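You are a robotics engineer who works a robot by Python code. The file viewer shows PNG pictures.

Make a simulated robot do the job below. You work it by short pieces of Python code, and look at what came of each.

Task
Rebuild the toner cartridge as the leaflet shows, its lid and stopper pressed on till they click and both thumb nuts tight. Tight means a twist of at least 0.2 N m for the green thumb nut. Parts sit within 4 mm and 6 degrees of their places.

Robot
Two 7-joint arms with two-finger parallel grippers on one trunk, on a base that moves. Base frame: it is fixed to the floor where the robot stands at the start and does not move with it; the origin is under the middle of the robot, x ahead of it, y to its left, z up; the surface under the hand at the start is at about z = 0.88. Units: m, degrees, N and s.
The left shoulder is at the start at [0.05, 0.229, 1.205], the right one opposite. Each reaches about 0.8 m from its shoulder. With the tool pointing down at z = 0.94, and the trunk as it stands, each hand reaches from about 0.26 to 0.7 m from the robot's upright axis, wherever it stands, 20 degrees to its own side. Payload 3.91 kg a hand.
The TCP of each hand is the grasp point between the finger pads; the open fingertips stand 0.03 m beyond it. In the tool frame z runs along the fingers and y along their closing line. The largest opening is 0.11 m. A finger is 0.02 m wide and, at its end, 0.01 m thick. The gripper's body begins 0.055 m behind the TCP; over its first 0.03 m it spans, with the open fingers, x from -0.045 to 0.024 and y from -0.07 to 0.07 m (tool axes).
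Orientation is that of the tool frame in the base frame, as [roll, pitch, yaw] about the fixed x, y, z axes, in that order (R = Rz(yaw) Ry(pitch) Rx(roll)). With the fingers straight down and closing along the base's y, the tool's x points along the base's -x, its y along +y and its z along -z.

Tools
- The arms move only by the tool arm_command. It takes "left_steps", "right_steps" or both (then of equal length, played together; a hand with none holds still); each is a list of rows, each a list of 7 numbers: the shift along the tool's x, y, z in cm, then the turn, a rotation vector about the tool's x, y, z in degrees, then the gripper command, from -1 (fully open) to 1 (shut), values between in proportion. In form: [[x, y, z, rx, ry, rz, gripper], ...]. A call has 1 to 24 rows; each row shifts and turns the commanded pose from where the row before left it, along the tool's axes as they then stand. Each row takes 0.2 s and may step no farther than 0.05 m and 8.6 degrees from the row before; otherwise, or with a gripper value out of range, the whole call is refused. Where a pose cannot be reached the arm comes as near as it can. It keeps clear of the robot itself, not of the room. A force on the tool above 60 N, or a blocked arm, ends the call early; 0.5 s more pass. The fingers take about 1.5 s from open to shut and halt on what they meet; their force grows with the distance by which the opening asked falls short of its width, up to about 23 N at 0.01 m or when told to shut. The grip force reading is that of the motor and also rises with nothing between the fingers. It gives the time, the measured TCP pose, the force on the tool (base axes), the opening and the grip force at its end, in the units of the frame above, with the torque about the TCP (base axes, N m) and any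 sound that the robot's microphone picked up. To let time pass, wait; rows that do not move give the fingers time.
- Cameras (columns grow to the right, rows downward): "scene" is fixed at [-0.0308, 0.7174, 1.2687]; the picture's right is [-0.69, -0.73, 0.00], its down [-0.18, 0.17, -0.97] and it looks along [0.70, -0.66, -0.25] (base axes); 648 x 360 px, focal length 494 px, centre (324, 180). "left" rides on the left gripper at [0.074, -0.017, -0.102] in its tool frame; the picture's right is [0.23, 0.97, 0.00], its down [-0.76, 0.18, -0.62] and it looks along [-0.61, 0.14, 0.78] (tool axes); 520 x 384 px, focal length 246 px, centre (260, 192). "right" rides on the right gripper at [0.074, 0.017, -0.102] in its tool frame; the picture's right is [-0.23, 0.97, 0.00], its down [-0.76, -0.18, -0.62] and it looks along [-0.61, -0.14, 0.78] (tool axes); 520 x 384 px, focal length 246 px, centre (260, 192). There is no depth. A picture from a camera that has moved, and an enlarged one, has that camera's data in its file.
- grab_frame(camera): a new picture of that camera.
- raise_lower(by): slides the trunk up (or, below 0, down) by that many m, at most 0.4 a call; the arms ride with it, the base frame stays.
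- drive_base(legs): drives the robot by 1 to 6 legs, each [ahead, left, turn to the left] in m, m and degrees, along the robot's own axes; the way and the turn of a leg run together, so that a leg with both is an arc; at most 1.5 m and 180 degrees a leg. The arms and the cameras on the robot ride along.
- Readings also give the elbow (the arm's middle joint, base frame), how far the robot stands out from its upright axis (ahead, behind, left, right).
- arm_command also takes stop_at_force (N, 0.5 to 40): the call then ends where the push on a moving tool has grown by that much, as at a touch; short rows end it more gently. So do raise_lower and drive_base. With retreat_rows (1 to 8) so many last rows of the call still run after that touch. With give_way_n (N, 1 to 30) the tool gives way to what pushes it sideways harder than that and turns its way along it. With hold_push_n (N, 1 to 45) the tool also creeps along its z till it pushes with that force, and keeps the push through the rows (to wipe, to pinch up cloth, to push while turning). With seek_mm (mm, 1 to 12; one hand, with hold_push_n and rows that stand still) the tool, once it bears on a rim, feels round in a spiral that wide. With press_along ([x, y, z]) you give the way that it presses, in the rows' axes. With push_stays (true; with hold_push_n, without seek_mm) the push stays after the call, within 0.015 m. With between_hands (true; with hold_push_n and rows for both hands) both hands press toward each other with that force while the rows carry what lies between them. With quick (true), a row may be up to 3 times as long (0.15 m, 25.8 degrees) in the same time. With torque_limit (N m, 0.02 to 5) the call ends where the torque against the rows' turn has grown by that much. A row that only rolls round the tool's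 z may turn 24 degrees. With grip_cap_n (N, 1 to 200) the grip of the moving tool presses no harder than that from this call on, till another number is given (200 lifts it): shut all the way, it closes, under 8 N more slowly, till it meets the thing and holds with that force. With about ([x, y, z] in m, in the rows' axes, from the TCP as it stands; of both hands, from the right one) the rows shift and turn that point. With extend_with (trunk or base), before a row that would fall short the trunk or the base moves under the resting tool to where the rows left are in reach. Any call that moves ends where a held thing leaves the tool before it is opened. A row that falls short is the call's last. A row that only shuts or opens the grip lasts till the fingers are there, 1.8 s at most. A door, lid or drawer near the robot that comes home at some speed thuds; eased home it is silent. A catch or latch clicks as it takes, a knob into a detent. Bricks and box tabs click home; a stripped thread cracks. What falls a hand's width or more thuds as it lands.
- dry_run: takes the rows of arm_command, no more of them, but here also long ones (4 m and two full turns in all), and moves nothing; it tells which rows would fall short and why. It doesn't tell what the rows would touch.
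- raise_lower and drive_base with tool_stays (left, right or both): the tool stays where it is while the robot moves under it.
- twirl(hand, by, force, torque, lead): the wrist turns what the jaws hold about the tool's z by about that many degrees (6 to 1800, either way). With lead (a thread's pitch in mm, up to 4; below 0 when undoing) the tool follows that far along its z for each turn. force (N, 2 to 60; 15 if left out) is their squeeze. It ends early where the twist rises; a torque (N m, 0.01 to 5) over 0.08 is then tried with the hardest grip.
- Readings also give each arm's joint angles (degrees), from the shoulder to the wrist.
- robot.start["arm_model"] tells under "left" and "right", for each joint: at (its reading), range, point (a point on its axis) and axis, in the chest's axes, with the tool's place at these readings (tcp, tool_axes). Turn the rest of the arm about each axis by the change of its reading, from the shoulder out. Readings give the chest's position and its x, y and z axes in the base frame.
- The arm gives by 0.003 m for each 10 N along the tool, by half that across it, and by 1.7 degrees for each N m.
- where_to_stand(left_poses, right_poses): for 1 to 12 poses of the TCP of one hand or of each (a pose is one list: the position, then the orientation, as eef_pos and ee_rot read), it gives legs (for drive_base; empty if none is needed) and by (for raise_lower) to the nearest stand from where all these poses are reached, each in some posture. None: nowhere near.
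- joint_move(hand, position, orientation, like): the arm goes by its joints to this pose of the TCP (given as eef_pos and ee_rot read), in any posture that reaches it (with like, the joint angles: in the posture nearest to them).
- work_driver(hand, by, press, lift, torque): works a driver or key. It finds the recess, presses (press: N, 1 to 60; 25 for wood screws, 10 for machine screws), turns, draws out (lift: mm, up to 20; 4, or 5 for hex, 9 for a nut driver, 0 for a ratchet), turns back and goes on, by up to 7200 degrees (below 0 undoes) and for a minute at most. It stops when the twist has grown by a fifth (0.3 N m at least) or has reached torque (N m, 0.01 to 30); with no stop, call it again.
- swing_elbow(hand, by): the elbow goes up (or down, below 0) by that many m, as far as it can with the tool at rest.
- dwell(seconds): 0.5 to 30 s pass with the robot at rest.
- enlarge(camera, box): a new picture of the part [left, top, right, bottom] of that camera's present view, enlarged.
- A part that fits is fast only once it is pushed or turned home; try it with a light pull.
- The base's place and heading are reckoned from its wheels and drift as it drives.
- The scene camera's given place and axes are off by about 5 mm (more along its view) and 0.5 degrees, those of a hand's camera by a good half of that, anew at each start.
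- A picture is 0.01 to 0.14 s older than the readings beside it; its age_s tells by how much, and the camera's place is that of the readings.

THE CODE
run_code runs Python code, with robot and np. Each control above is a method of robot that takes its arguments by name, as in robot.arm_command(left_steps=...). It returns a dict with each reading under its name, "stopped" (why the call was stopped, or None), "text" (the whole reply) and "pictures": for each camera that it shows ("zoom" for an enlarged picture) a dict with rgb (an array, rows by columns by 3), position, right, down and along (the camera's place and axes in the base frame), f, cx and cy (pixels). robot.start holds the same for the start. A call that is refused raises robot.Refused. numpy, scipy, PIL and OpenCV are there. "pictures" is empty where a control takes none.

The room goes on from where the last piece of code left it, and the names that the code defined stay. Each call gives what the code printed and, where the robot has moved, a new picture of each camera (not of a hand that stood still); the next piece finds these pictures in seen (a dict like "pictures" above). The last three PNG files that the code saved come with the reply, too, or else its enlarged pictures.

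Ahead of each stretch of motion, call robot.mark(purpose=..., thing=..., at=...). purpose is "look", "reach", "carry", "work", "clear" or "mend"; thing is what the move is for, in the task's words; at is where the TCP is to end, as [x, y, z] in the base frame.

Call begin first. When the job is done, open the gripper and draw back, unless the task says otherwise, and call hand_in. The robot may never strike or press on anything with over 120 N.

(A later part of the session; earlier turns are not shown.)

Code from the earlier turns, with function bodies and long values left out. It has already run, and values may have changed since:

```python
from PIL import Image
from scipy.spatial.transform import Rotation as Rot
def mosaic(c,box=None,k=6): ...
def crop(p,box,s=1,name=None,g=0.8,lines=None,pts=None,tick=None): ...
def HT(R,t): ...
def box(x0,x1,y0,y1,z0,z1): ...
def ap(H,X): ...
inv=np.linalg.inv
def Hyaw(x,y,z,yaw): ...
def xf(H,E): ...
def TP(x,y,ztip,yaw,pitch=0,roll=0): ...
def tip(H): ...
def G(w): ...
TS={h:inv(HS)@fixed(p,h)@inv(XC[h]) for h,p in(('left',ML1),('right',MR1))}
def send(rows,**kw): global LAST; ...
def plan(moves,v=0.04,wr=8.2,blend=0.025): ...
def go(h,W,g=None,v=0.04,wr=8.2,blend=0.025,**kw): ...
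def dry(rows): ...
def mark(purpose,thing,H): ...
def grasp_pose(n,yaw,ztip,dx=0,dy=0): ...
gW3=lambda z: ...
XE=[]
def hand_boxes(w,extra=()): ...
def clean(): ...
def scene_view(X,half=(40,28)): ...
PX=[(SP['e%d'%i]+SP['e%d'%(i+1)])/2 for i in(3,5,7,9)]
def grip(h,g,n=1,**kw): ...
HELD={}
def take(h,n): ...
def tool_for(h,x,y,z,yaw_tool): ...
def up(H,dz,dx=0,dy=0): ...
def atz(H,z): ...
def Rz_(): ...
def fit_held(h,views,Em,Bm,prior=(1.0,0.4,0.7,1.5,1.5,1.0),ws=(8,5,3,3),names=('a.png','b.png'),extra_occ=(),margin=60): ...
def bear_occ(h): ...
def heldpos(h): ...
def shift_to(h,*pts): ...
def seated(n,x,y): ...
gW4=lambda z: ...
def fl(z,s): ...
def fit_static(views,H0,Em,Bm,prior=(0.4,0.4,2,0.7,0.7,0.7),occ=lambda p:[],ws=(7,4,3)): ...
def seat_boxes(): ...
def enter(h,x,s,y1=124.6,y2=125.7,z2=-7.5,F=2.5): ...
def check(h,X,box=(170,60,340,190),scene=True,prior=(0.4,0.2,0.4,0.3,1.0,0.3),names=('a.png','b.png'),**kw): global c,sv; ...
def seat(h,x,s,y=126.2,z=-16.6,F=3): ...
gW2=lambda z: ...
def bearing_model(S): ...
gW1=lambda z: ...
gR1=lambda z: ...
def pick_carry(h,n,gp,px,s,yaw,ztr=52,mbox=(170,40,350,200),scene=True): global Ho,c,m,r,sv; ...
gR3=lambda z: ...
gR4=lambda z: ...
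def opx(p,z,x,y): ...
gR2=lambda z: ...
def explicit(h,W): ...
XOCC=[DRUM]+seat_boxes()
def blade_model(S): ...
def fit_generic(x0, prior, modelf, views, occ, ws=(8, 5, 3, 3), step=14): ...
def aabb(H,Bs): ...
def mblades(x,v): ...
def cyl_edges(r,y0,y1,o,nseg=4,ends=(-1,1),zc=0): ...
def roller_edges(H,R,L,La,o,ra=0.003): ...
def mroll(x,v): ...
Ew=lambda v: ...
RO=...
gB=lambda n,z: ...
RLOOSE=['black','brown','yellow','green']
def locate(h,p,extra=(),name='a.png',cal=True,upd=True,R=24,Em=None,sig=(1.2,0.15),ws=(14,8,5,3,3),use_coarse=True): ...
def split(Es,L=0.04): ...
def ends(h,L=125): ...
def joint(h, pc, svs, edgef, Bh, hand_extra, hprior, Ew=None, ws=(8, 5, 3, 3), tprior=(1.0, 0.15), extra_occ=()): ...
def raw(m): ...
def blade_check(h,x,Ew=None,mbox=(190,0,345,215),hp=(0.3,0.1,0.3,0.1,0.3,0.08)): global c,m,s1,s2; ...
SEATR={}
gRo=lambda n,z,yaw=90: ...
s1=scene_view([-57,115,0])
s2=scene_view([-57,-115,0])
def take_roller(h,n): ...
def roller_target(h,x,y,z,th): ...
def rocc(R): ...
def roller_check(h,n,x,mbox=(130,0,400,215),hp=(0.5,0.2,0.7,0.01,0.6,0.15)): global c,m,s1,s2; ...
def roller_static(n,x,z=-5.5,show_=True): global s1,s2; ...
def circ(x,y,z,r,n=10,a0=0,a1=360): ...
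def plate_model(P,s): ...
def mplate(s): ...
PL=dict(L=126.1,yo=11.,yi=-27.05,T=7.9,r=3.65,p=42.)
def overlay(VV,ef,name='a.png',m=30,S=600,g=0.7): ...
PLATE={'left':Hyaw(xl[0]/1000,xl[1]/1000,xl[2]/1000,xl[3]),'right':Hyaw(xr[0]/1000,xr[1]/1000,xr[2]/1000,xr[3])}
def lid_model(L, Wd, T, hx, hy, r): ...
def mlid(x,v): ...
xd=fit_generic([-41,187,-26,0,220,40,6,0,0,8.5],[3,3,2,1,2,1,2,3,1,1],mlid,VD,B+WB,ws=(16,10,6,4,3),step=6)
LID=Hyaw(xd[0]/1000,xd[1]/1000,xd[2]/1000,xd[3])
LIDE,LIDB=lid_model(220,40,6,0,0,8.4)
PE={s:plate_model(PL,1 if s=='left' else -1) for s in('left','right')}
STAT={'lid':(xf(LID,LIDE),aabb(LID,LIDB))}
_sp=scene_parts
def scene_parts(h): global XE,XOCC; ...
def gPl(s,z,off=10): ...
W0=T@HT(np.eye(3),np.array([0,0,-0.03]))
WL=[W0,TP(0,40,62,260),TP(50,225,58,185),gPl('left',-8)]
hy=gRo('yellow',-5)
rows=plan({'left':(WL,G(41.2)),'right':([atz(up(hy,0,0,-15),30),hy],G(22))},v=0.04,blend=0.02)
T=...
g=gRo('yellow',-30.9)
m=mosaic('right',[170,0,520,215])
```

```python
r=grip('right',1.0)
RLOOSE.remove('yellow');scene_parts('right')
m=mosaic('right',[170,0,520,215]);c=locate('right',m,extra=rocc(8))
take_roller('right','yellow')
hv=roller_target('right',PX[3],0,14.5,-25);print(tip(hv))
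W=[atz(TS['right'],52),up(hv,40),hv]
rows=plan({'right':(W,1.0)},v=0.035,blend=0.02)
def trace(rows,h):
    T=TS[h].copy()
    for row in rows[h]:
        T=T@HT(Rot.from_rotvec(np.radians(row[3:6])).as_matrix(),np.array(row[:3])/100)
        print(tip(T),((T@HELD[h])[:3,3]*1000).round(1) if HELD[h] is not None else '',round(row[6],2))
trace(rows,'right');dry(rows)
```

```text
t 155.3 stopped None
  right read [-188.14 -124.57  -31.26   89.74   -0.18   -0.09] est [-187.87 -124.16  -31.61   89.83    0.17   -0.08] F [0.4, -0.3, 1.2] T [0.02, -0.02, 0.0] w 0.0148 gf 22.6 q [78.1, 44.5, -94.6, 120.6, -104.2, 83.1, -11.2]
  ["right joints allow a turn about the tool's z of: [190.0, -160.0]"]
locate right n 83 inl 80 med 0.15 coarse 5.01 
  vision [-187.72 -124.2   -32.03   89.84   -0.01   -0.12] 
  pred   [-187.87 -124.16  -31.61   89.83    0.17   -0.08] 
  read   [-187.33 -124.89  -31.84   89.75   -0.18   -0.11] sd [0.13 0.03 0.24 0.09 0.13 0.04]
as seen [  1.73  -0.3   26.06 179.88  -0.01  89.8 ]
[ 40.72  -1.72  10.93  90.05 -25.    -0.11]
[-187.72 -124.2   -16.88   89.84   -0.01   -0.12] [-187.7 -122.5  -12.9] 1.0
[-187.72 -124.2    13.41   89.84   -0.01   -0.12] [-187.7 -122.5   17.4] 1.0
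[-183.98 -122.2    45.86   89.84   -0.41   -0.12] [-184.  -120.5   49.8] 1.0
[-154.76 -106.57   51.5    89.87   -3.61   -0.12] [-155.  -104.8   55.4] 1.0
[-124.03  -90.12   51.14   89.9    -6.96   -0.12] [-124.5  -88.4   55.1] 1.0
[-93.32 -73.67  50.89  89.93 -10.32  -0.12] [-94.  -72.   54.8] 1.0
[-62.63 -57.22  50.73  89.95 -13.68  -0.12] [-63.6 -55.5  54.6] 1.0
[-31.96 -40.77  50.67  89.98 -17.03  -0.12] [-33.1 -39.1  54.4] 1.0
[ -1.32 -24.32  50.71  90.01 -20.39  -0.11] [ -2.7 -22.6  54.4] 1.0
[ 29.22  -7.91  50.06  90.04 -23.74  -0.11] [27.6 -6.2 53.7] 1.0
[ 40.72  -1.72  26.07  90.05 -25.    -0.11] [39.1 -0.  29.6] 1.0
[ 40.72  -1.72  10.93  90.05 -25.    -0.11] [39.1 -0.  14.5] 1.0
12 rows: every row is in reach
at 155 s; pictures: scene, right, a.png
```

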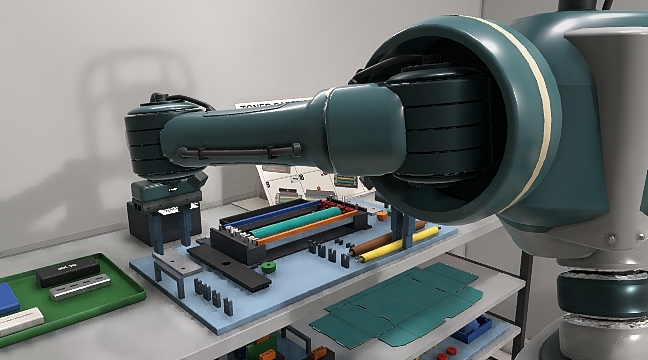

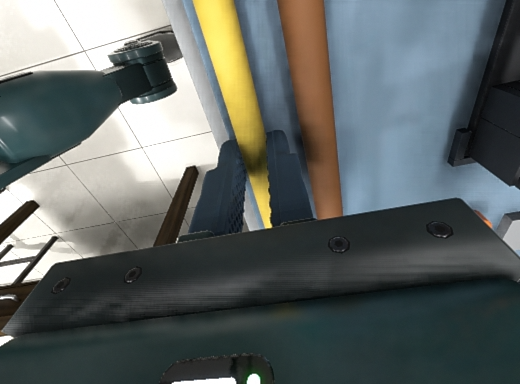

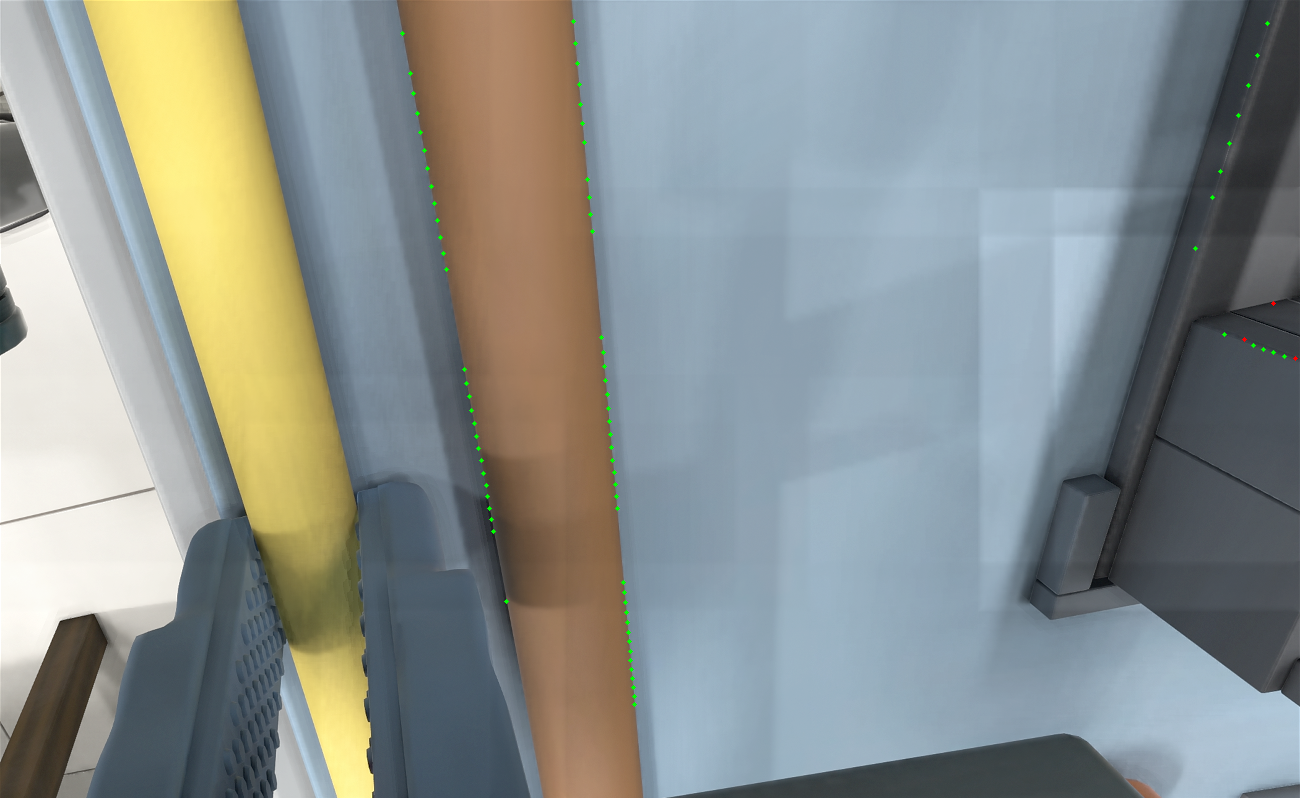

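```python
mark('carry','yellow roller',hv);r=send(rows)
roller_check('right','yellow',PX[3],mbox=(100,0,420,200))
```

```text
t 158.2 stopped None
  right read [ 40.93  -1.07  10.83  90.04 -24.98  -0.19] est [ 40.72  -1.72  10.93  90.05 -25.    -0.11] F [-0.5, 0.5, -0.1] T [-0.01, -0.01, 0.0] w 0.0148 gf 23.0 q [83.5, 14.0, -93.5, 77.4, -118.6, 73.8, -20.2]
  ["right joints allow a turn about the tool's z of: [220.0, -150.0]"]
joint tool [ 40.27  -2.46   9.84  89.99 -25.27  -0.03] read [ 41.28  -1.24  10.8   90.07 -25.05  -0.18] 
 held dv [-0.29  0.07 -0.53  0.    0.12 -0.09] in shell [ 38.43  -1.02  13.92  -0.   -25.27   0.07] inl [(206, 185), (66, 66), (45, 43), (12, 12)]
ends [[  38.27  123.98   13.91]
 [  38.58 -126.02   13.92]]
at 158 s; pictures: scene, right, a.png, b.png
```

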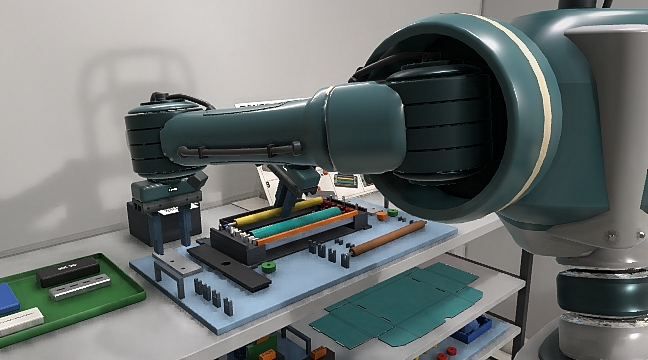

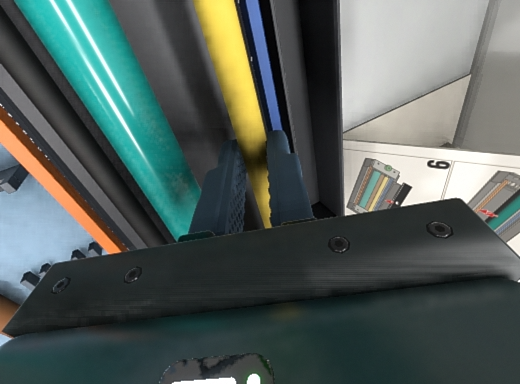

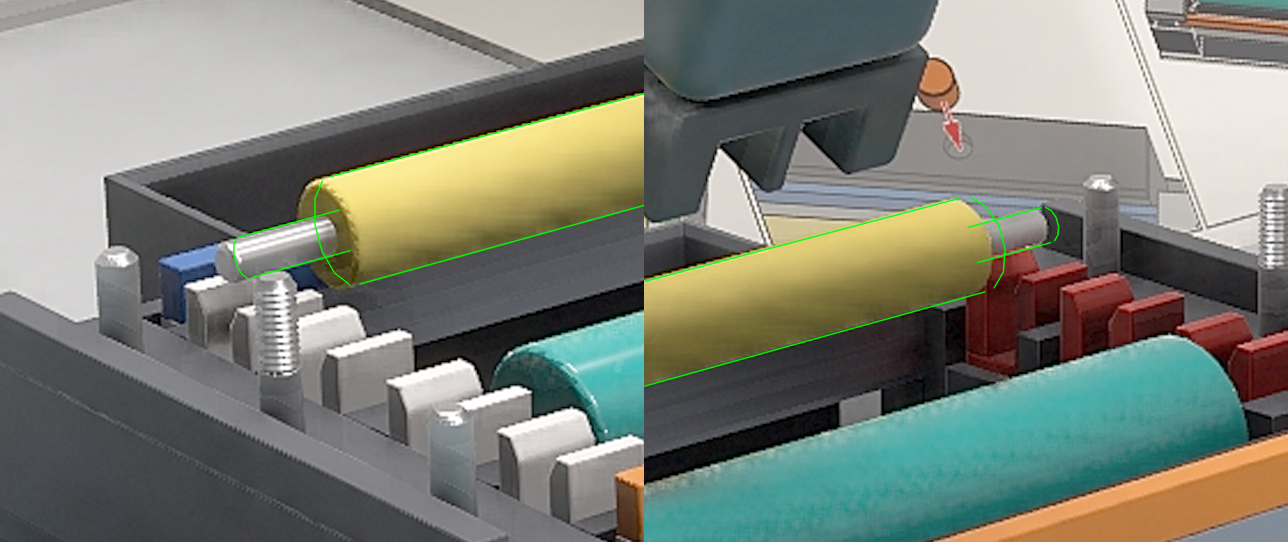

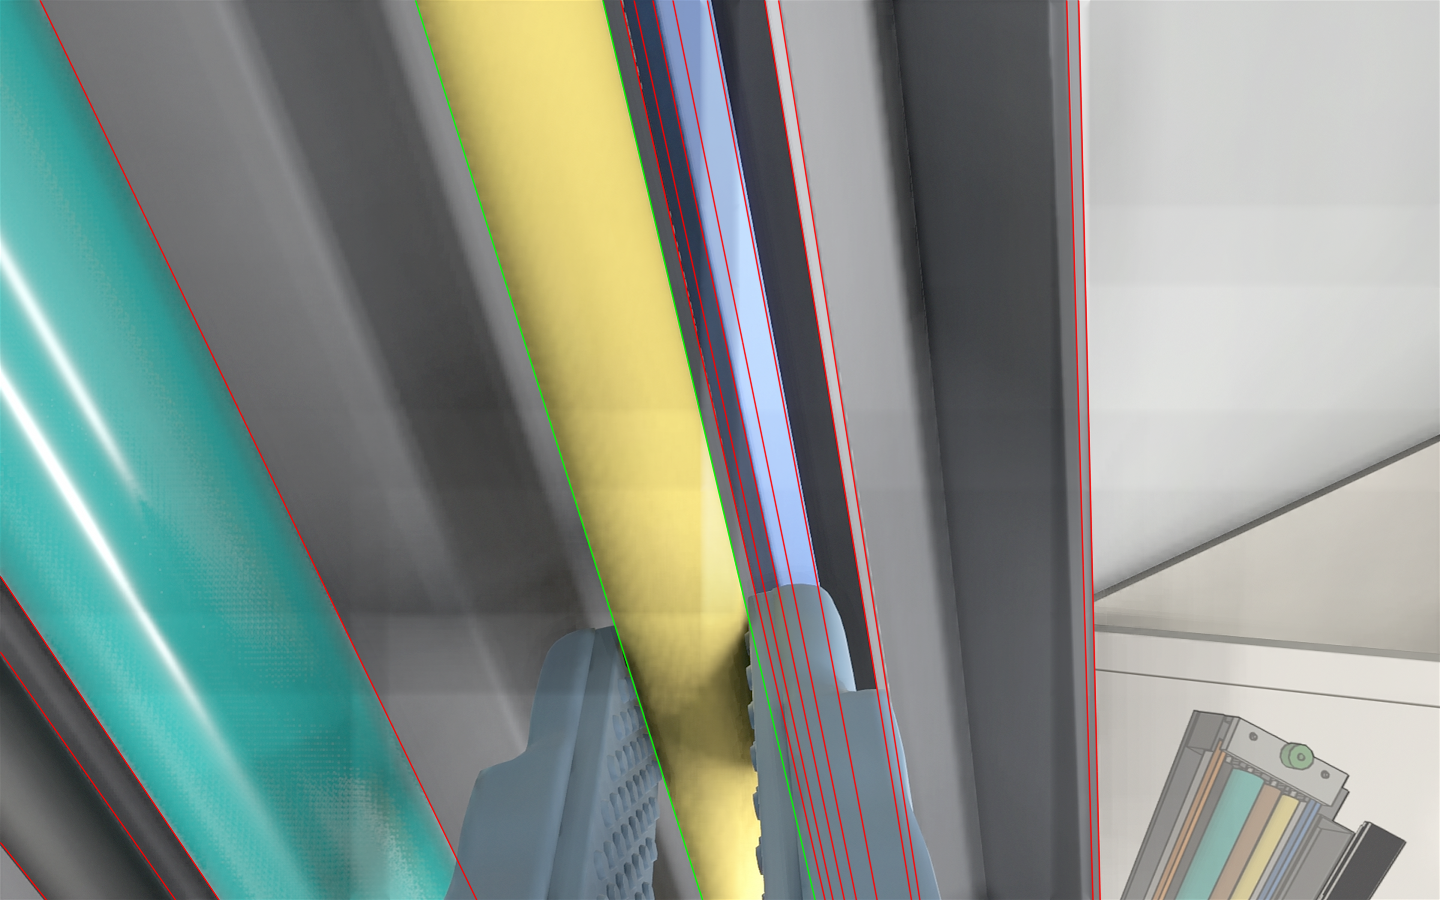

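```python
TS['right']=up(TS['right'],0,0,1.6);Ho=up(TS['right']@HELD['right'],0,0,1.3);HELD['right']=inv(TS['right'])@Ho
def roller_refit(h,n,hp=(0.8,0.2,0.7,0.01,0.6,0.15),ws=(6,4,3,3)):
    global c
    R,L,La=RO[n][4]/1000,0.2255,0.2586;k=R*600
    ef=lambda Ho,p:roller_edges(Ho,R,L,La,p['position'])
    c=joint(h,m,[s1,s2],ef,[box(-k,k,-112,112,-k,k)],rocc(R*1000),hp,ws=ws,extra_occ=XOCC);Ho=TS[h]@HELD[h]
    print('ends',ends(h))
    ims=[crop(s,[100,50,380,286],2.3,lines=ef(Ho,s),g=0.6) for s in(s1,s2)];Image.fromarray(np.hstack(ims)).save('a.png')
roller_refit('right','yellow')
```

```text
joint tool [ 40.27  -1.07   9.85  89.98 -25.27  -0.02] read [ 41.28  -1.24  10.8   90.07 -25.05  -0.18] 
 held dv [ 0.15  0.01 -0.03 -0.   -0.03 -0.01] in shell [ 38.42   1.81  13.95  -0.05 -25.27   0.09] inl [(210, 190), (64, 64), (49, 48), (16, 16)]
ends [[  38.29  126.81   13.84]
 [  38.56 -123.19   14.05]]
at 158 s; pictures: a.png
```

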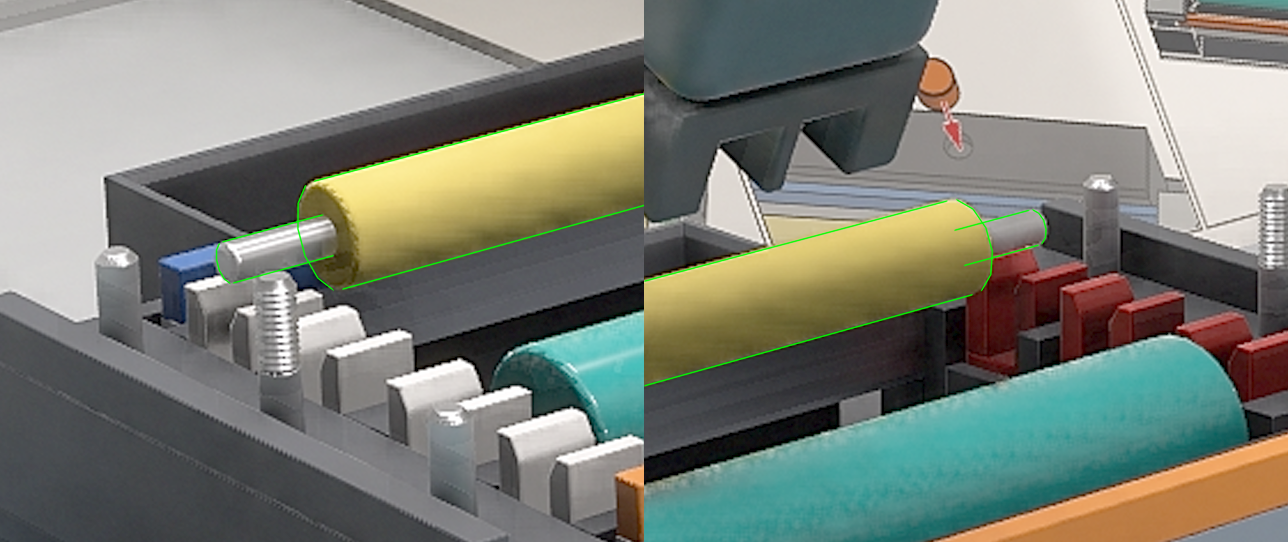

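```python
W=shift_to('right',(PX[3],0,12.5),(PX[3],0,7.0));mark('carry','yellow roller',W[-1])
r=go('right',W,v=0.002,blend=0.001,stop_at_force=4)
roller_check('right','yellow',PX[3],mbox=(130,0,400,200))
```

```text
t 159.7 stopped None
  right read [ 40.54  -3.88   4.61  90.04 -24.88  -0.19] est [ 40.9   -2.88   2.9   89.98 -25.27  -0.02] F [-0.6, -0.1, 0.3] T [-0.01, -0.03, 0.01] w 0.0148 gf 23.3 q [83.0, 14.4, -93.8, 77.6, -119.0, 73.2, -20.1]
  ["right joints allow a turn about the tool's z of: [220.0, -160.0]"]
joint tool [ 39.93  -3.79   3.67  90.07 -25.19  -0.18] read [ 40.33  -3.98   4.61  90.07 -24.94  -0.17] 
 held dv [ 0.04  0.02 -0.12 -0.    0.    0.02] in shell [ 38.06  -0.87   7.9    0.14 -25.19   0.07] inl [(212, 172), (62, 62), (42, 35), (17, 16)]
ends [[  37.77  124.13    8.17]
 [  38.34 -125.87    7.63]]
at 160 s; pictures: scene, right, a.png, b.png
```

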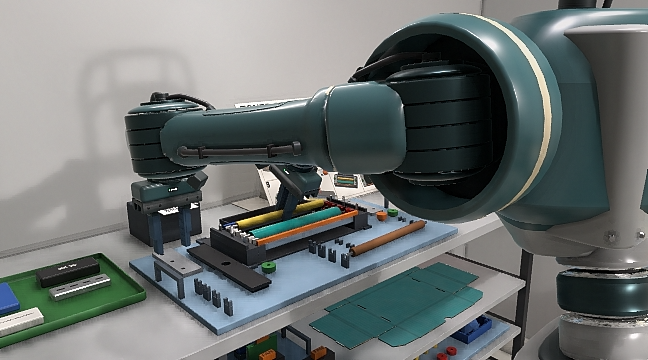

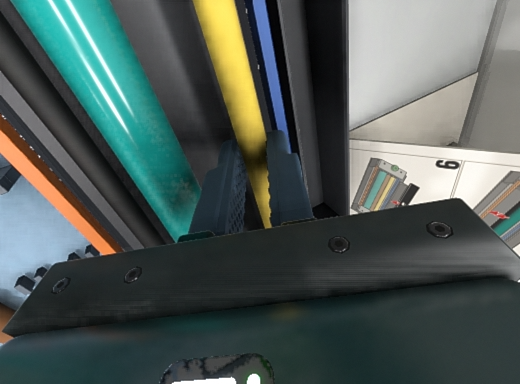

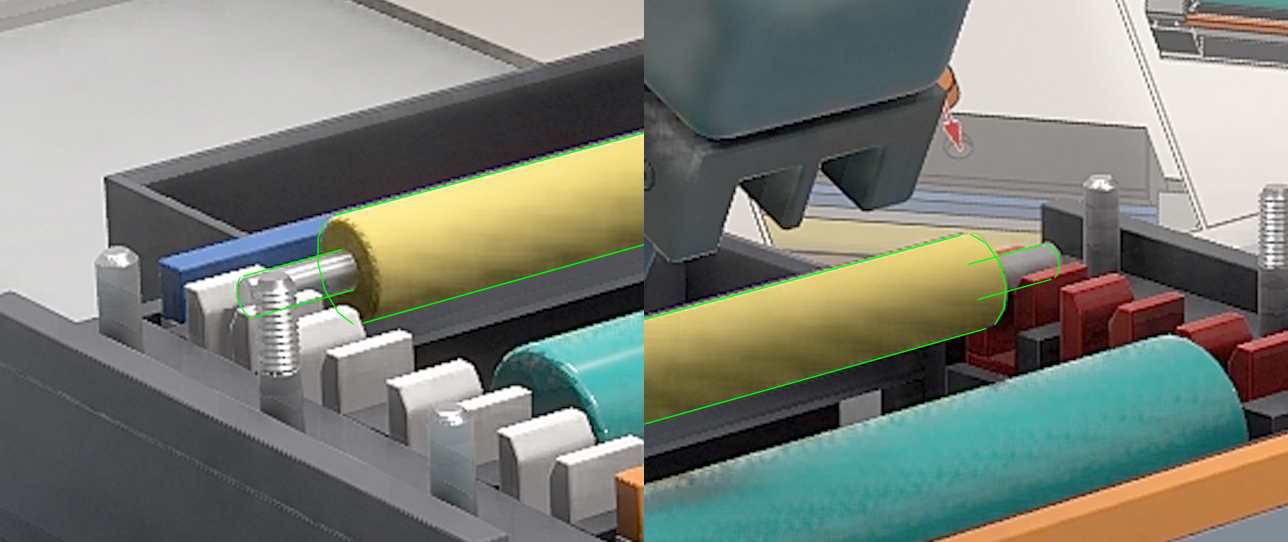

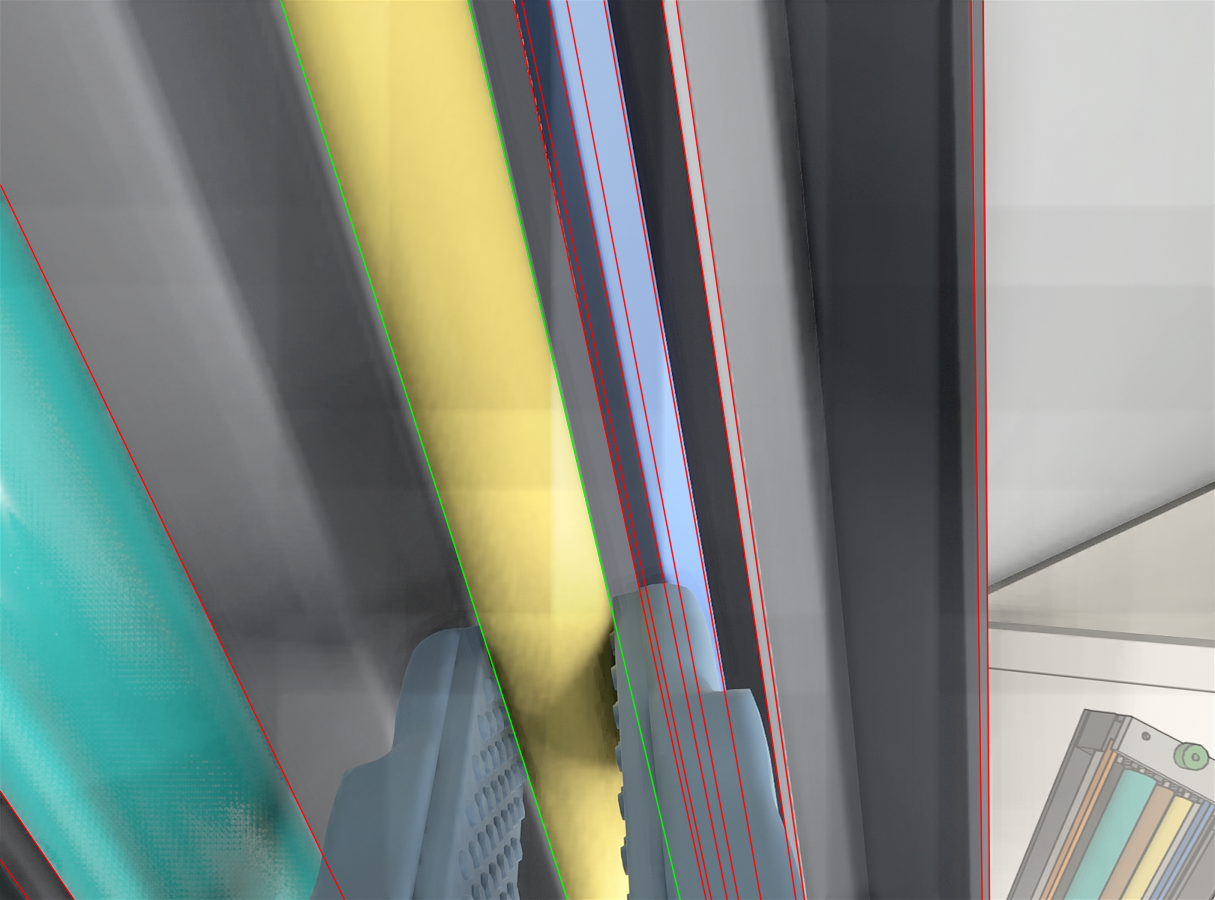

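```python
mark('clear','yellow roller',TS['right']);r=grip('right',G(24))
x=roller_static('yellow',PX[3],z=-4.8)
```

```text
t 160.3 stopped None
  right read [ 40.54  -3.88   4.51  90.04 -24.88  -0.19] est [ 39.93  -3.79   3.67  90.07 -25.19  -0.18] F [0.1, -0.3, 0.3] T [0.02, 0.0, 0.03] w 0.0241 gf 0.0 q [83.0, 14.4, -93.8, 77.6, -119.0, 73.2, -20.1]
  ["right joints allow a turn about the tool's z of: [220.0, -160.0]"]
[39.03 -1.35 -4.66  0.    0.03] 
 sd [0.39 0.51 0.19 0.1  0.18] [(20, 20), (23, 23)]
at 161 s; pictures: scene, right, b.png
```

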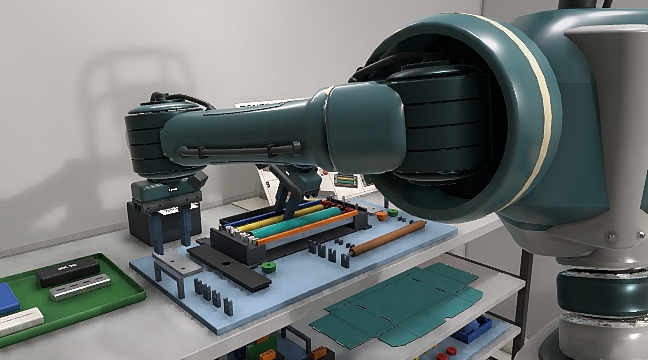

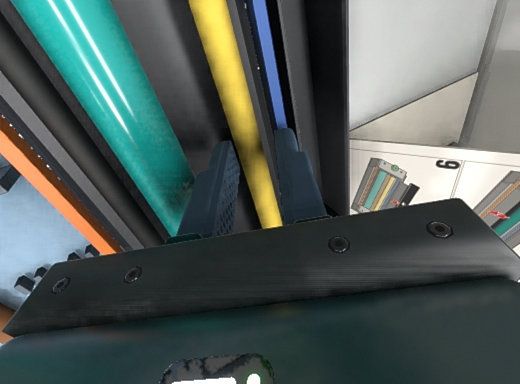

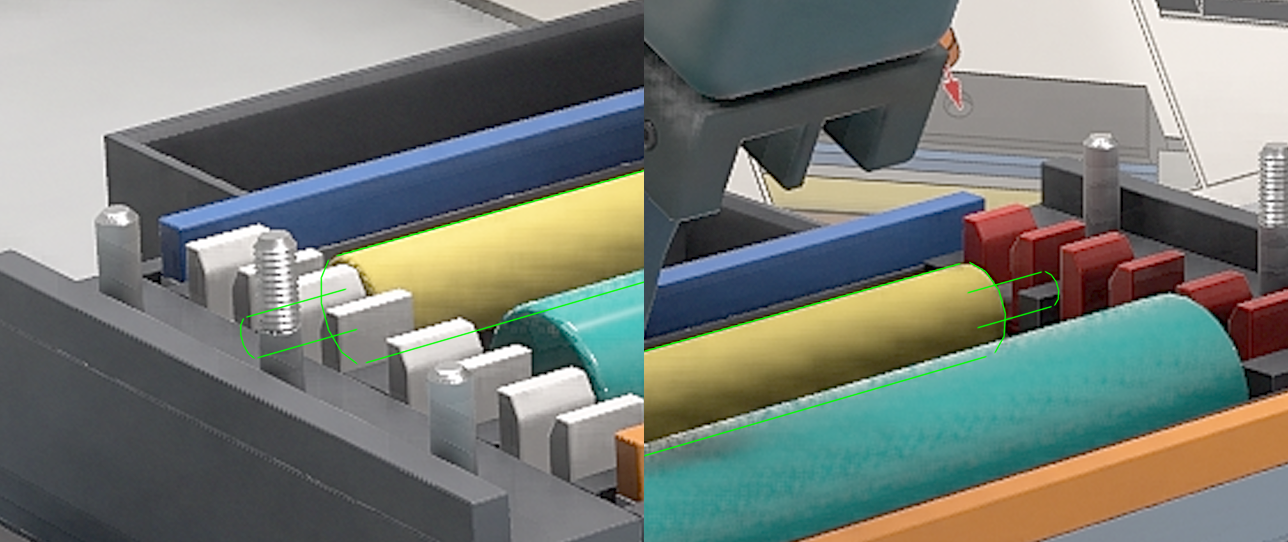

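```python
SEATR['yellow']=x;HELD['right']=None
W0=TS['right']@HT(np.eye(3),np.array([0,0,-0.045]))
hb=gRo('brown',-8);W=[W0,atz(hb,46),hb]
rows=plan({'right':(W,G(24))},v=0.04,blend=0.025);trace(rows,'right')
mark('reach','brown roller',hb);r=send(rows)
scene_parts('right');m=mosaic('right',[170,0,520,215]);c=locate('right',m)
```

```text
[ 32.74  -3.84  18.96  90.07 -25.19  -0.18]  0.56
[ 11.72 -11.2   42.5   90.19 -23.73  -0.15]  0.56
[-19.81 -33.63  44.27  90.56 -19.23  -0.06]  0.56
[-51.3  -56.63  44.38  90.95 -14.61   0.01]  0.56
[-82.84 -79.64  44.69  91.34 -10.     0.04]  0.56
[-114.41 -102.68   45.18   91.73   -5.39    0.04]  0.56
[-145.13 -125.09   40.64   92.11   -0.9     0.01]  0.56
[-151.28 -129.58    8.89   92.18    0.      0.  ]  0.56
[-151.28 -129.58   -8.     92.18    0.      0.  ]  0.56
t 162.7 stopped None
  right read [-150.28 -129.32   -6.78   92.34    0.12    0.31] est [-151.28 -129.58   -8.     92.18    0.      0.  ] F [-1.0, -0.7, -0.4] T [0.02, 0.01, 0.01] w 0.0241 gf 0.0 q [82.0, 43.0, -93.3, 113.6, -99.0, 84.7, -19.7]
  ["right joints allow a turn about the tool's z of: [190.0, -150.0]"]
locate right n 367 inl 282 med 0.53 coarse 3.09 
  vision [-150.52 -128.3    -7.47   92.3    -0.05    0.43] 
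  pred   [-151.28 -129.58   -8.     92.18    0.      0.  ] 
  read   [-150.02 -129.11   -7.06   92.34    0.15    0.27] sd [0.07 0.04 0.05 0.04 0.05 0.02]
at 163 s; pictures: scene, right, a.png
```

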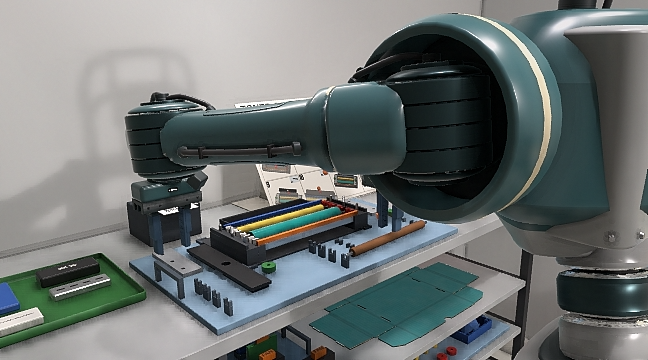

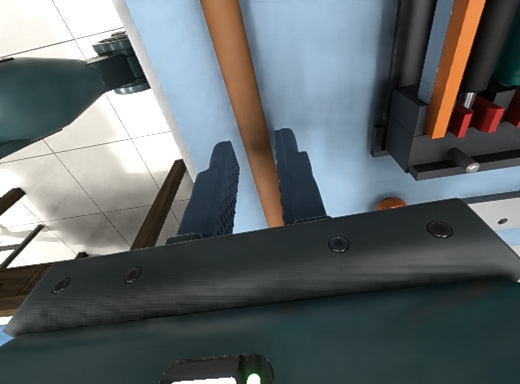

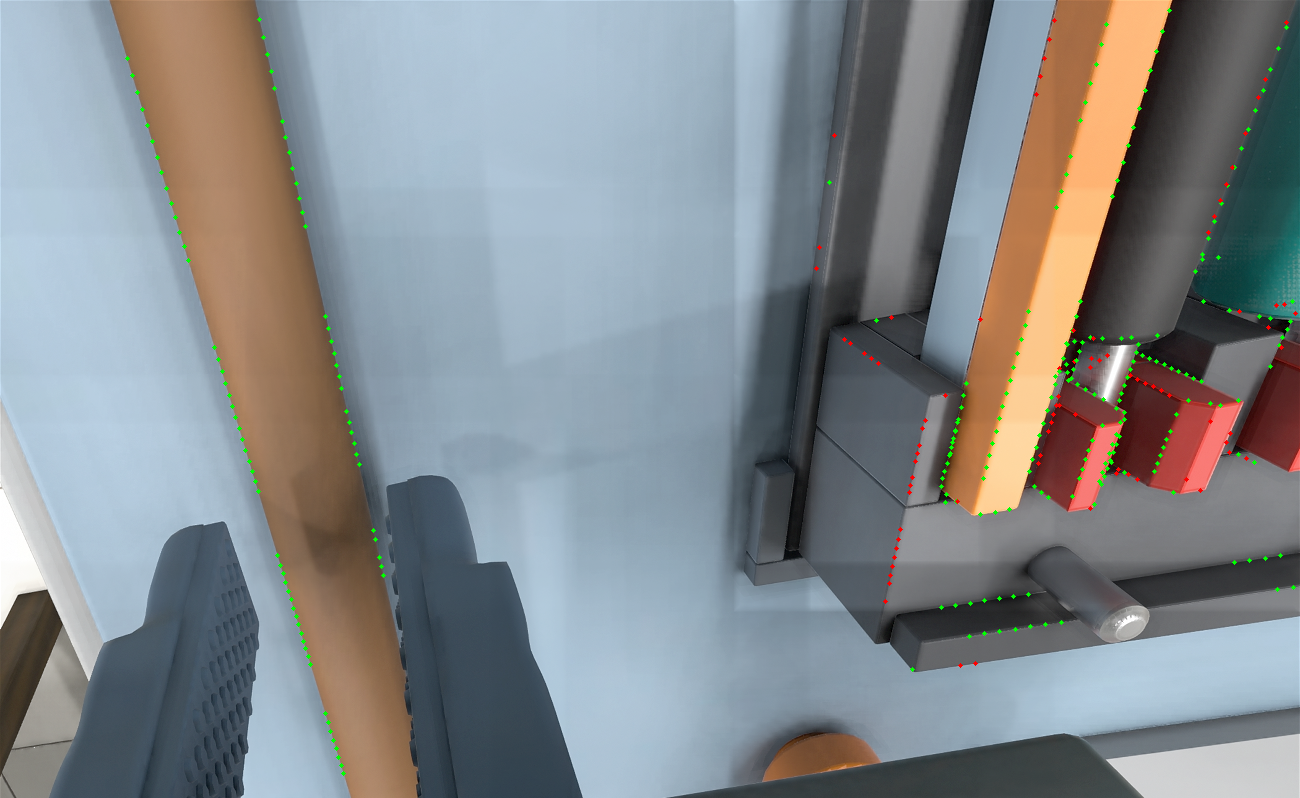

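```python
g=gRo('brown',-29.6);mark('reach','brown roller',g)
r=go('right',[atz(g,-16),g],v=0.006,blend=0.004,stop_at_force=4.5)
m=mosaic('right',[170,0,520,215]);c=locate('right',m)
```

```text
t 164.1 stopped None
  right read [-150.89 -129.97  -28.77   92.24    0.12   -0.39] est [-151.28 -129.58  -29.6    92.18    0.      0.  ] F [0.3, 0.3, 0.4] T [0.0, 0.01, -0.03] w 0.0241 gf 0.0 q [79.4, 43.4, -94.4, 112.9, -101.5, 82.0, -20.4]
  ["right joints allow a turn about the tool's z of: [190.0, -150.0]"]
locate right n 228 inl 180 med 0.34 coarse 3.47 
  vision [-151.29 -129.41  -29.83   92.32   -0.02   -0.4 ] 
  pred   [-151.28 -129.58  -29.6    92.18    0.      0.  ] 
  read   [-150.55 -130.18  -29.36   92.33    0.12   -0.46] sd [0.08 0.05 0.07 0.07 0.05 0.03]
at 164 s; pictures: scene, right, a.png
```

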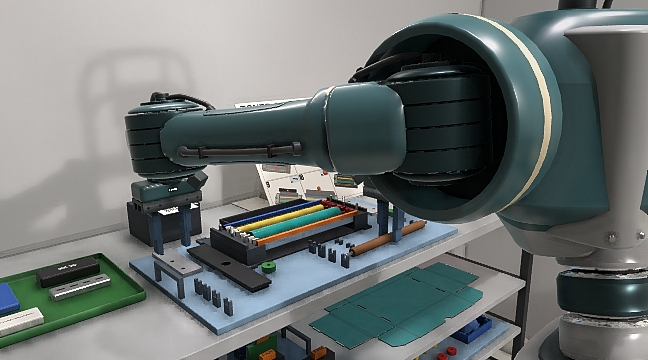

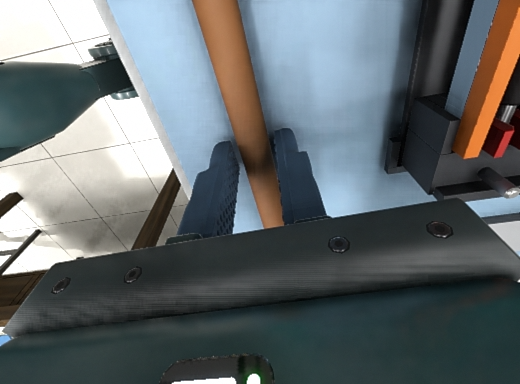

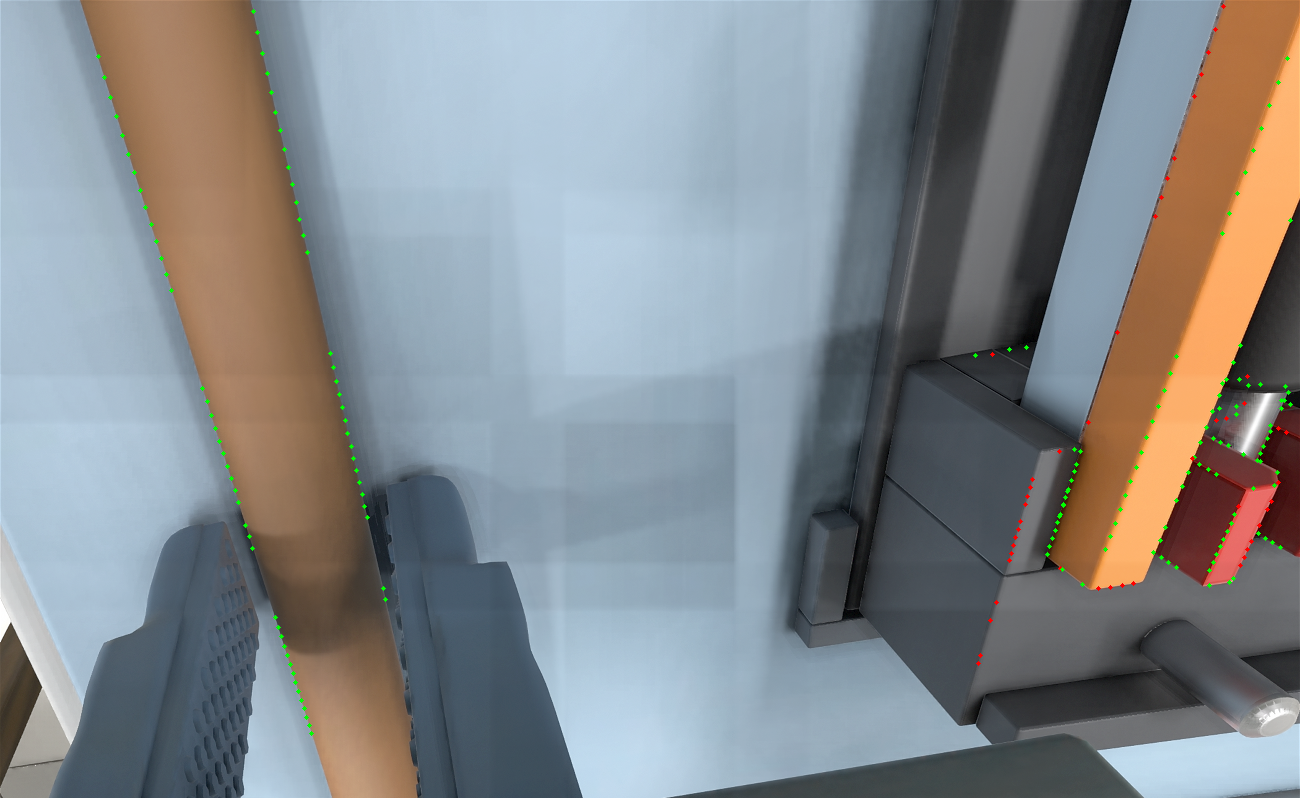

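```python
r=grip('right',1.0)
RLOOSE.remove('brown');take_roller('right','brown')
hv=roller_target('right',PX[2],0,15.5,7.5);print(tip(hv))
W=[atz(TS['right'],52),up(hv,40),hv]
rows=plan({'right':(W,1.0)},v=0.035,blend=0.02)
t=robot.dry_run(right_steps=rows['right'])['text'];print(t)
assert r['right_grip_width']>0.015 and 'every row' in t
mark('carry','brown roller',hv);r=send(rows)
roller_check('right','brown',PX[2],mbox=(130,0,400,200))
```

```text
t 164.7 stopped None
  right read [-150.79 -129.97  -28.77   92.24    0.12   -0.39] est [-151.29 -129.41  -29.83   92.32   -0.02   -0.4 ] F [0.6, 0.5, 0.1] T [0.03, 0.01, 0.0] w 0.0172 gf 22.6 q [79.4, 43.4, -94.4, 112.9, -101.5, 82.0, -20.4]
  ["right joints allow a turn about the tool's z of: [190.0, -150.0]"]
as seen [ -0.16   0.01  27.37 179.6   -0.02  90.14]
[15.65  0.17 12.9  89.95  7.5  -0.39]
every row is in reach
t 167.4 stopped None
  right read [14.74 -1.45 12.19 89.84  7.52 -0.19] est [15.65  0.17 12.9  89.95  7.5  -0.39] F [0.2, -0.1, -0.9] T [0.02, -0.01, 0.01] w 0.0172 gf 23.0 q [84.6, 0.1, -89.1, 40.6, -89.0, 91.9, -48.0]
  ["right joints allow a turn about the tool's z of: [220.0, -120.0]"]
joint tool [14.68 -1.13 12.44 89.94  7.47 -0.31] read [15.21 -1.81 11.93 89.92  7.49 -0.23] 
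 held dv [ 0.18 -0.01 -0.53 -0.   -0.03  0.11] in shell [15.09 -1.13 15.57 -0.14  7.47 -0.13] inl [(355, 291), (69, 68), (33, 30), (39, 30)]
ends [[  15.34  123.87   15.27]
 [  14.84 -126.13   15.86]]
at 167 s; pictures: scene, right, a.png, b.png
```

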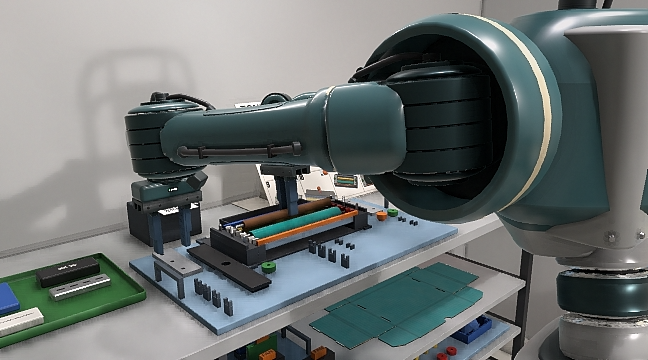

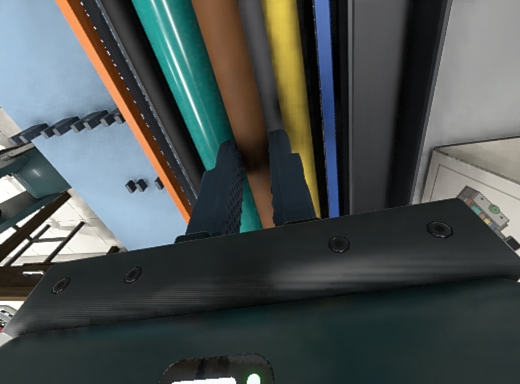

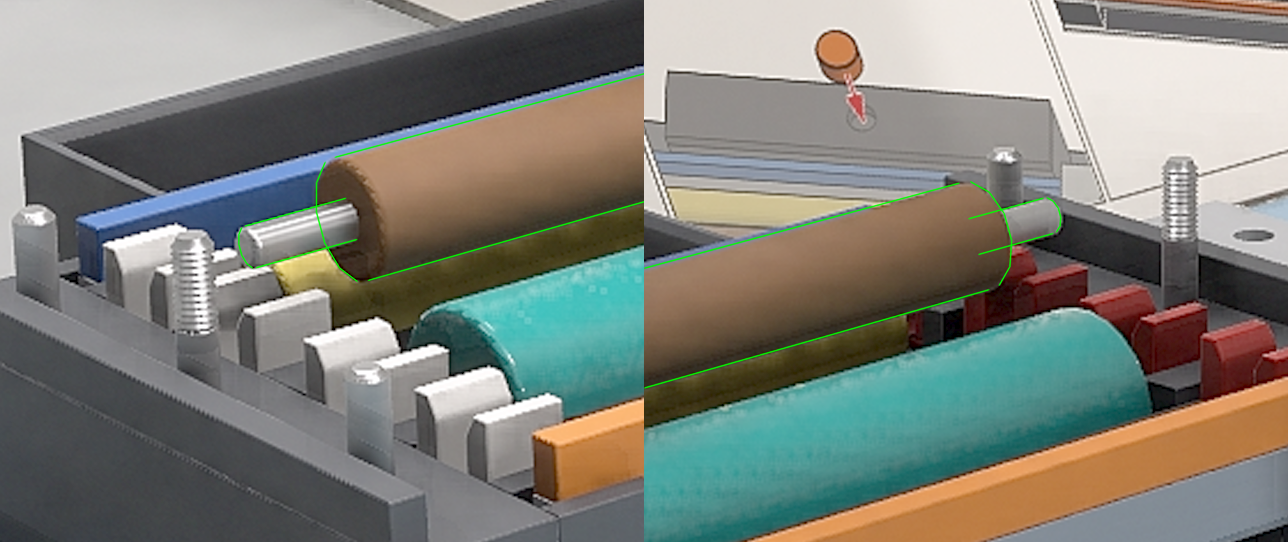

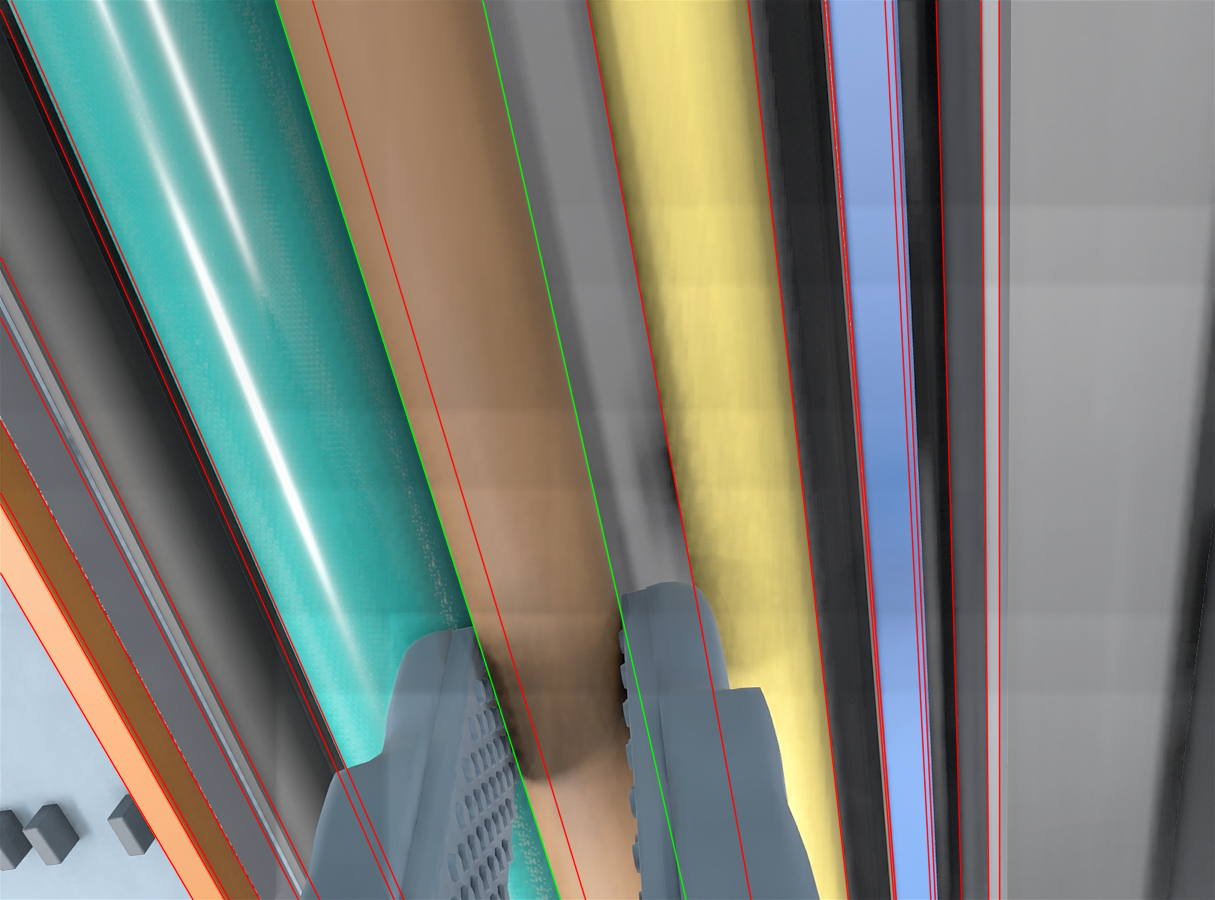

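```python
W=[roller_target('right',PX[2],0,13.5,7.5),roller_target('right',PX[2],0,9.3,7.5)];mark('carry','brown roller',W[-1])
r=go('right',W,v=0.002,blend=0.001,stop_at_force=3.5)
roller_check('right','brown',PX[2],mbox=(130,0,400,200))
```

```text
t 168.6 stopped None
  right read [16.95  0.49  8.19 89.94  7.62 -0.19] est [15.59  0.    6.17 90.06  7.5  -0.44] F [0.0, -0.1, -1.1] T [-0.03, 0.0, 0.01] w 0.0172 gf 22.4 q [84.1, -1.1, -89.3, 38.4, -89.2, 91.5, -49.1]
  ["right joints allow a turn about the tool's z of: [220.0, -120.0]"]
joint tool [16.82  0.87  6.92 89.98  7.56 -0.47] read [17.62  0.9   7.51 89.99  7.62 -0.29] 
 held dv [-0.03 -0.16  0.88 -0.    0.45  0.09] in shell [16.95  0.84  9.19  0.47  7.57 -0.17] inl [(341, 277), (65, 64), (31, 26), (23, 14)]
ends [[  17.45  125.84   10.2 ]
 [  16.45 -124.15    8.19]]
at 169 s; pictures: scene, right, a.png, b.png
```

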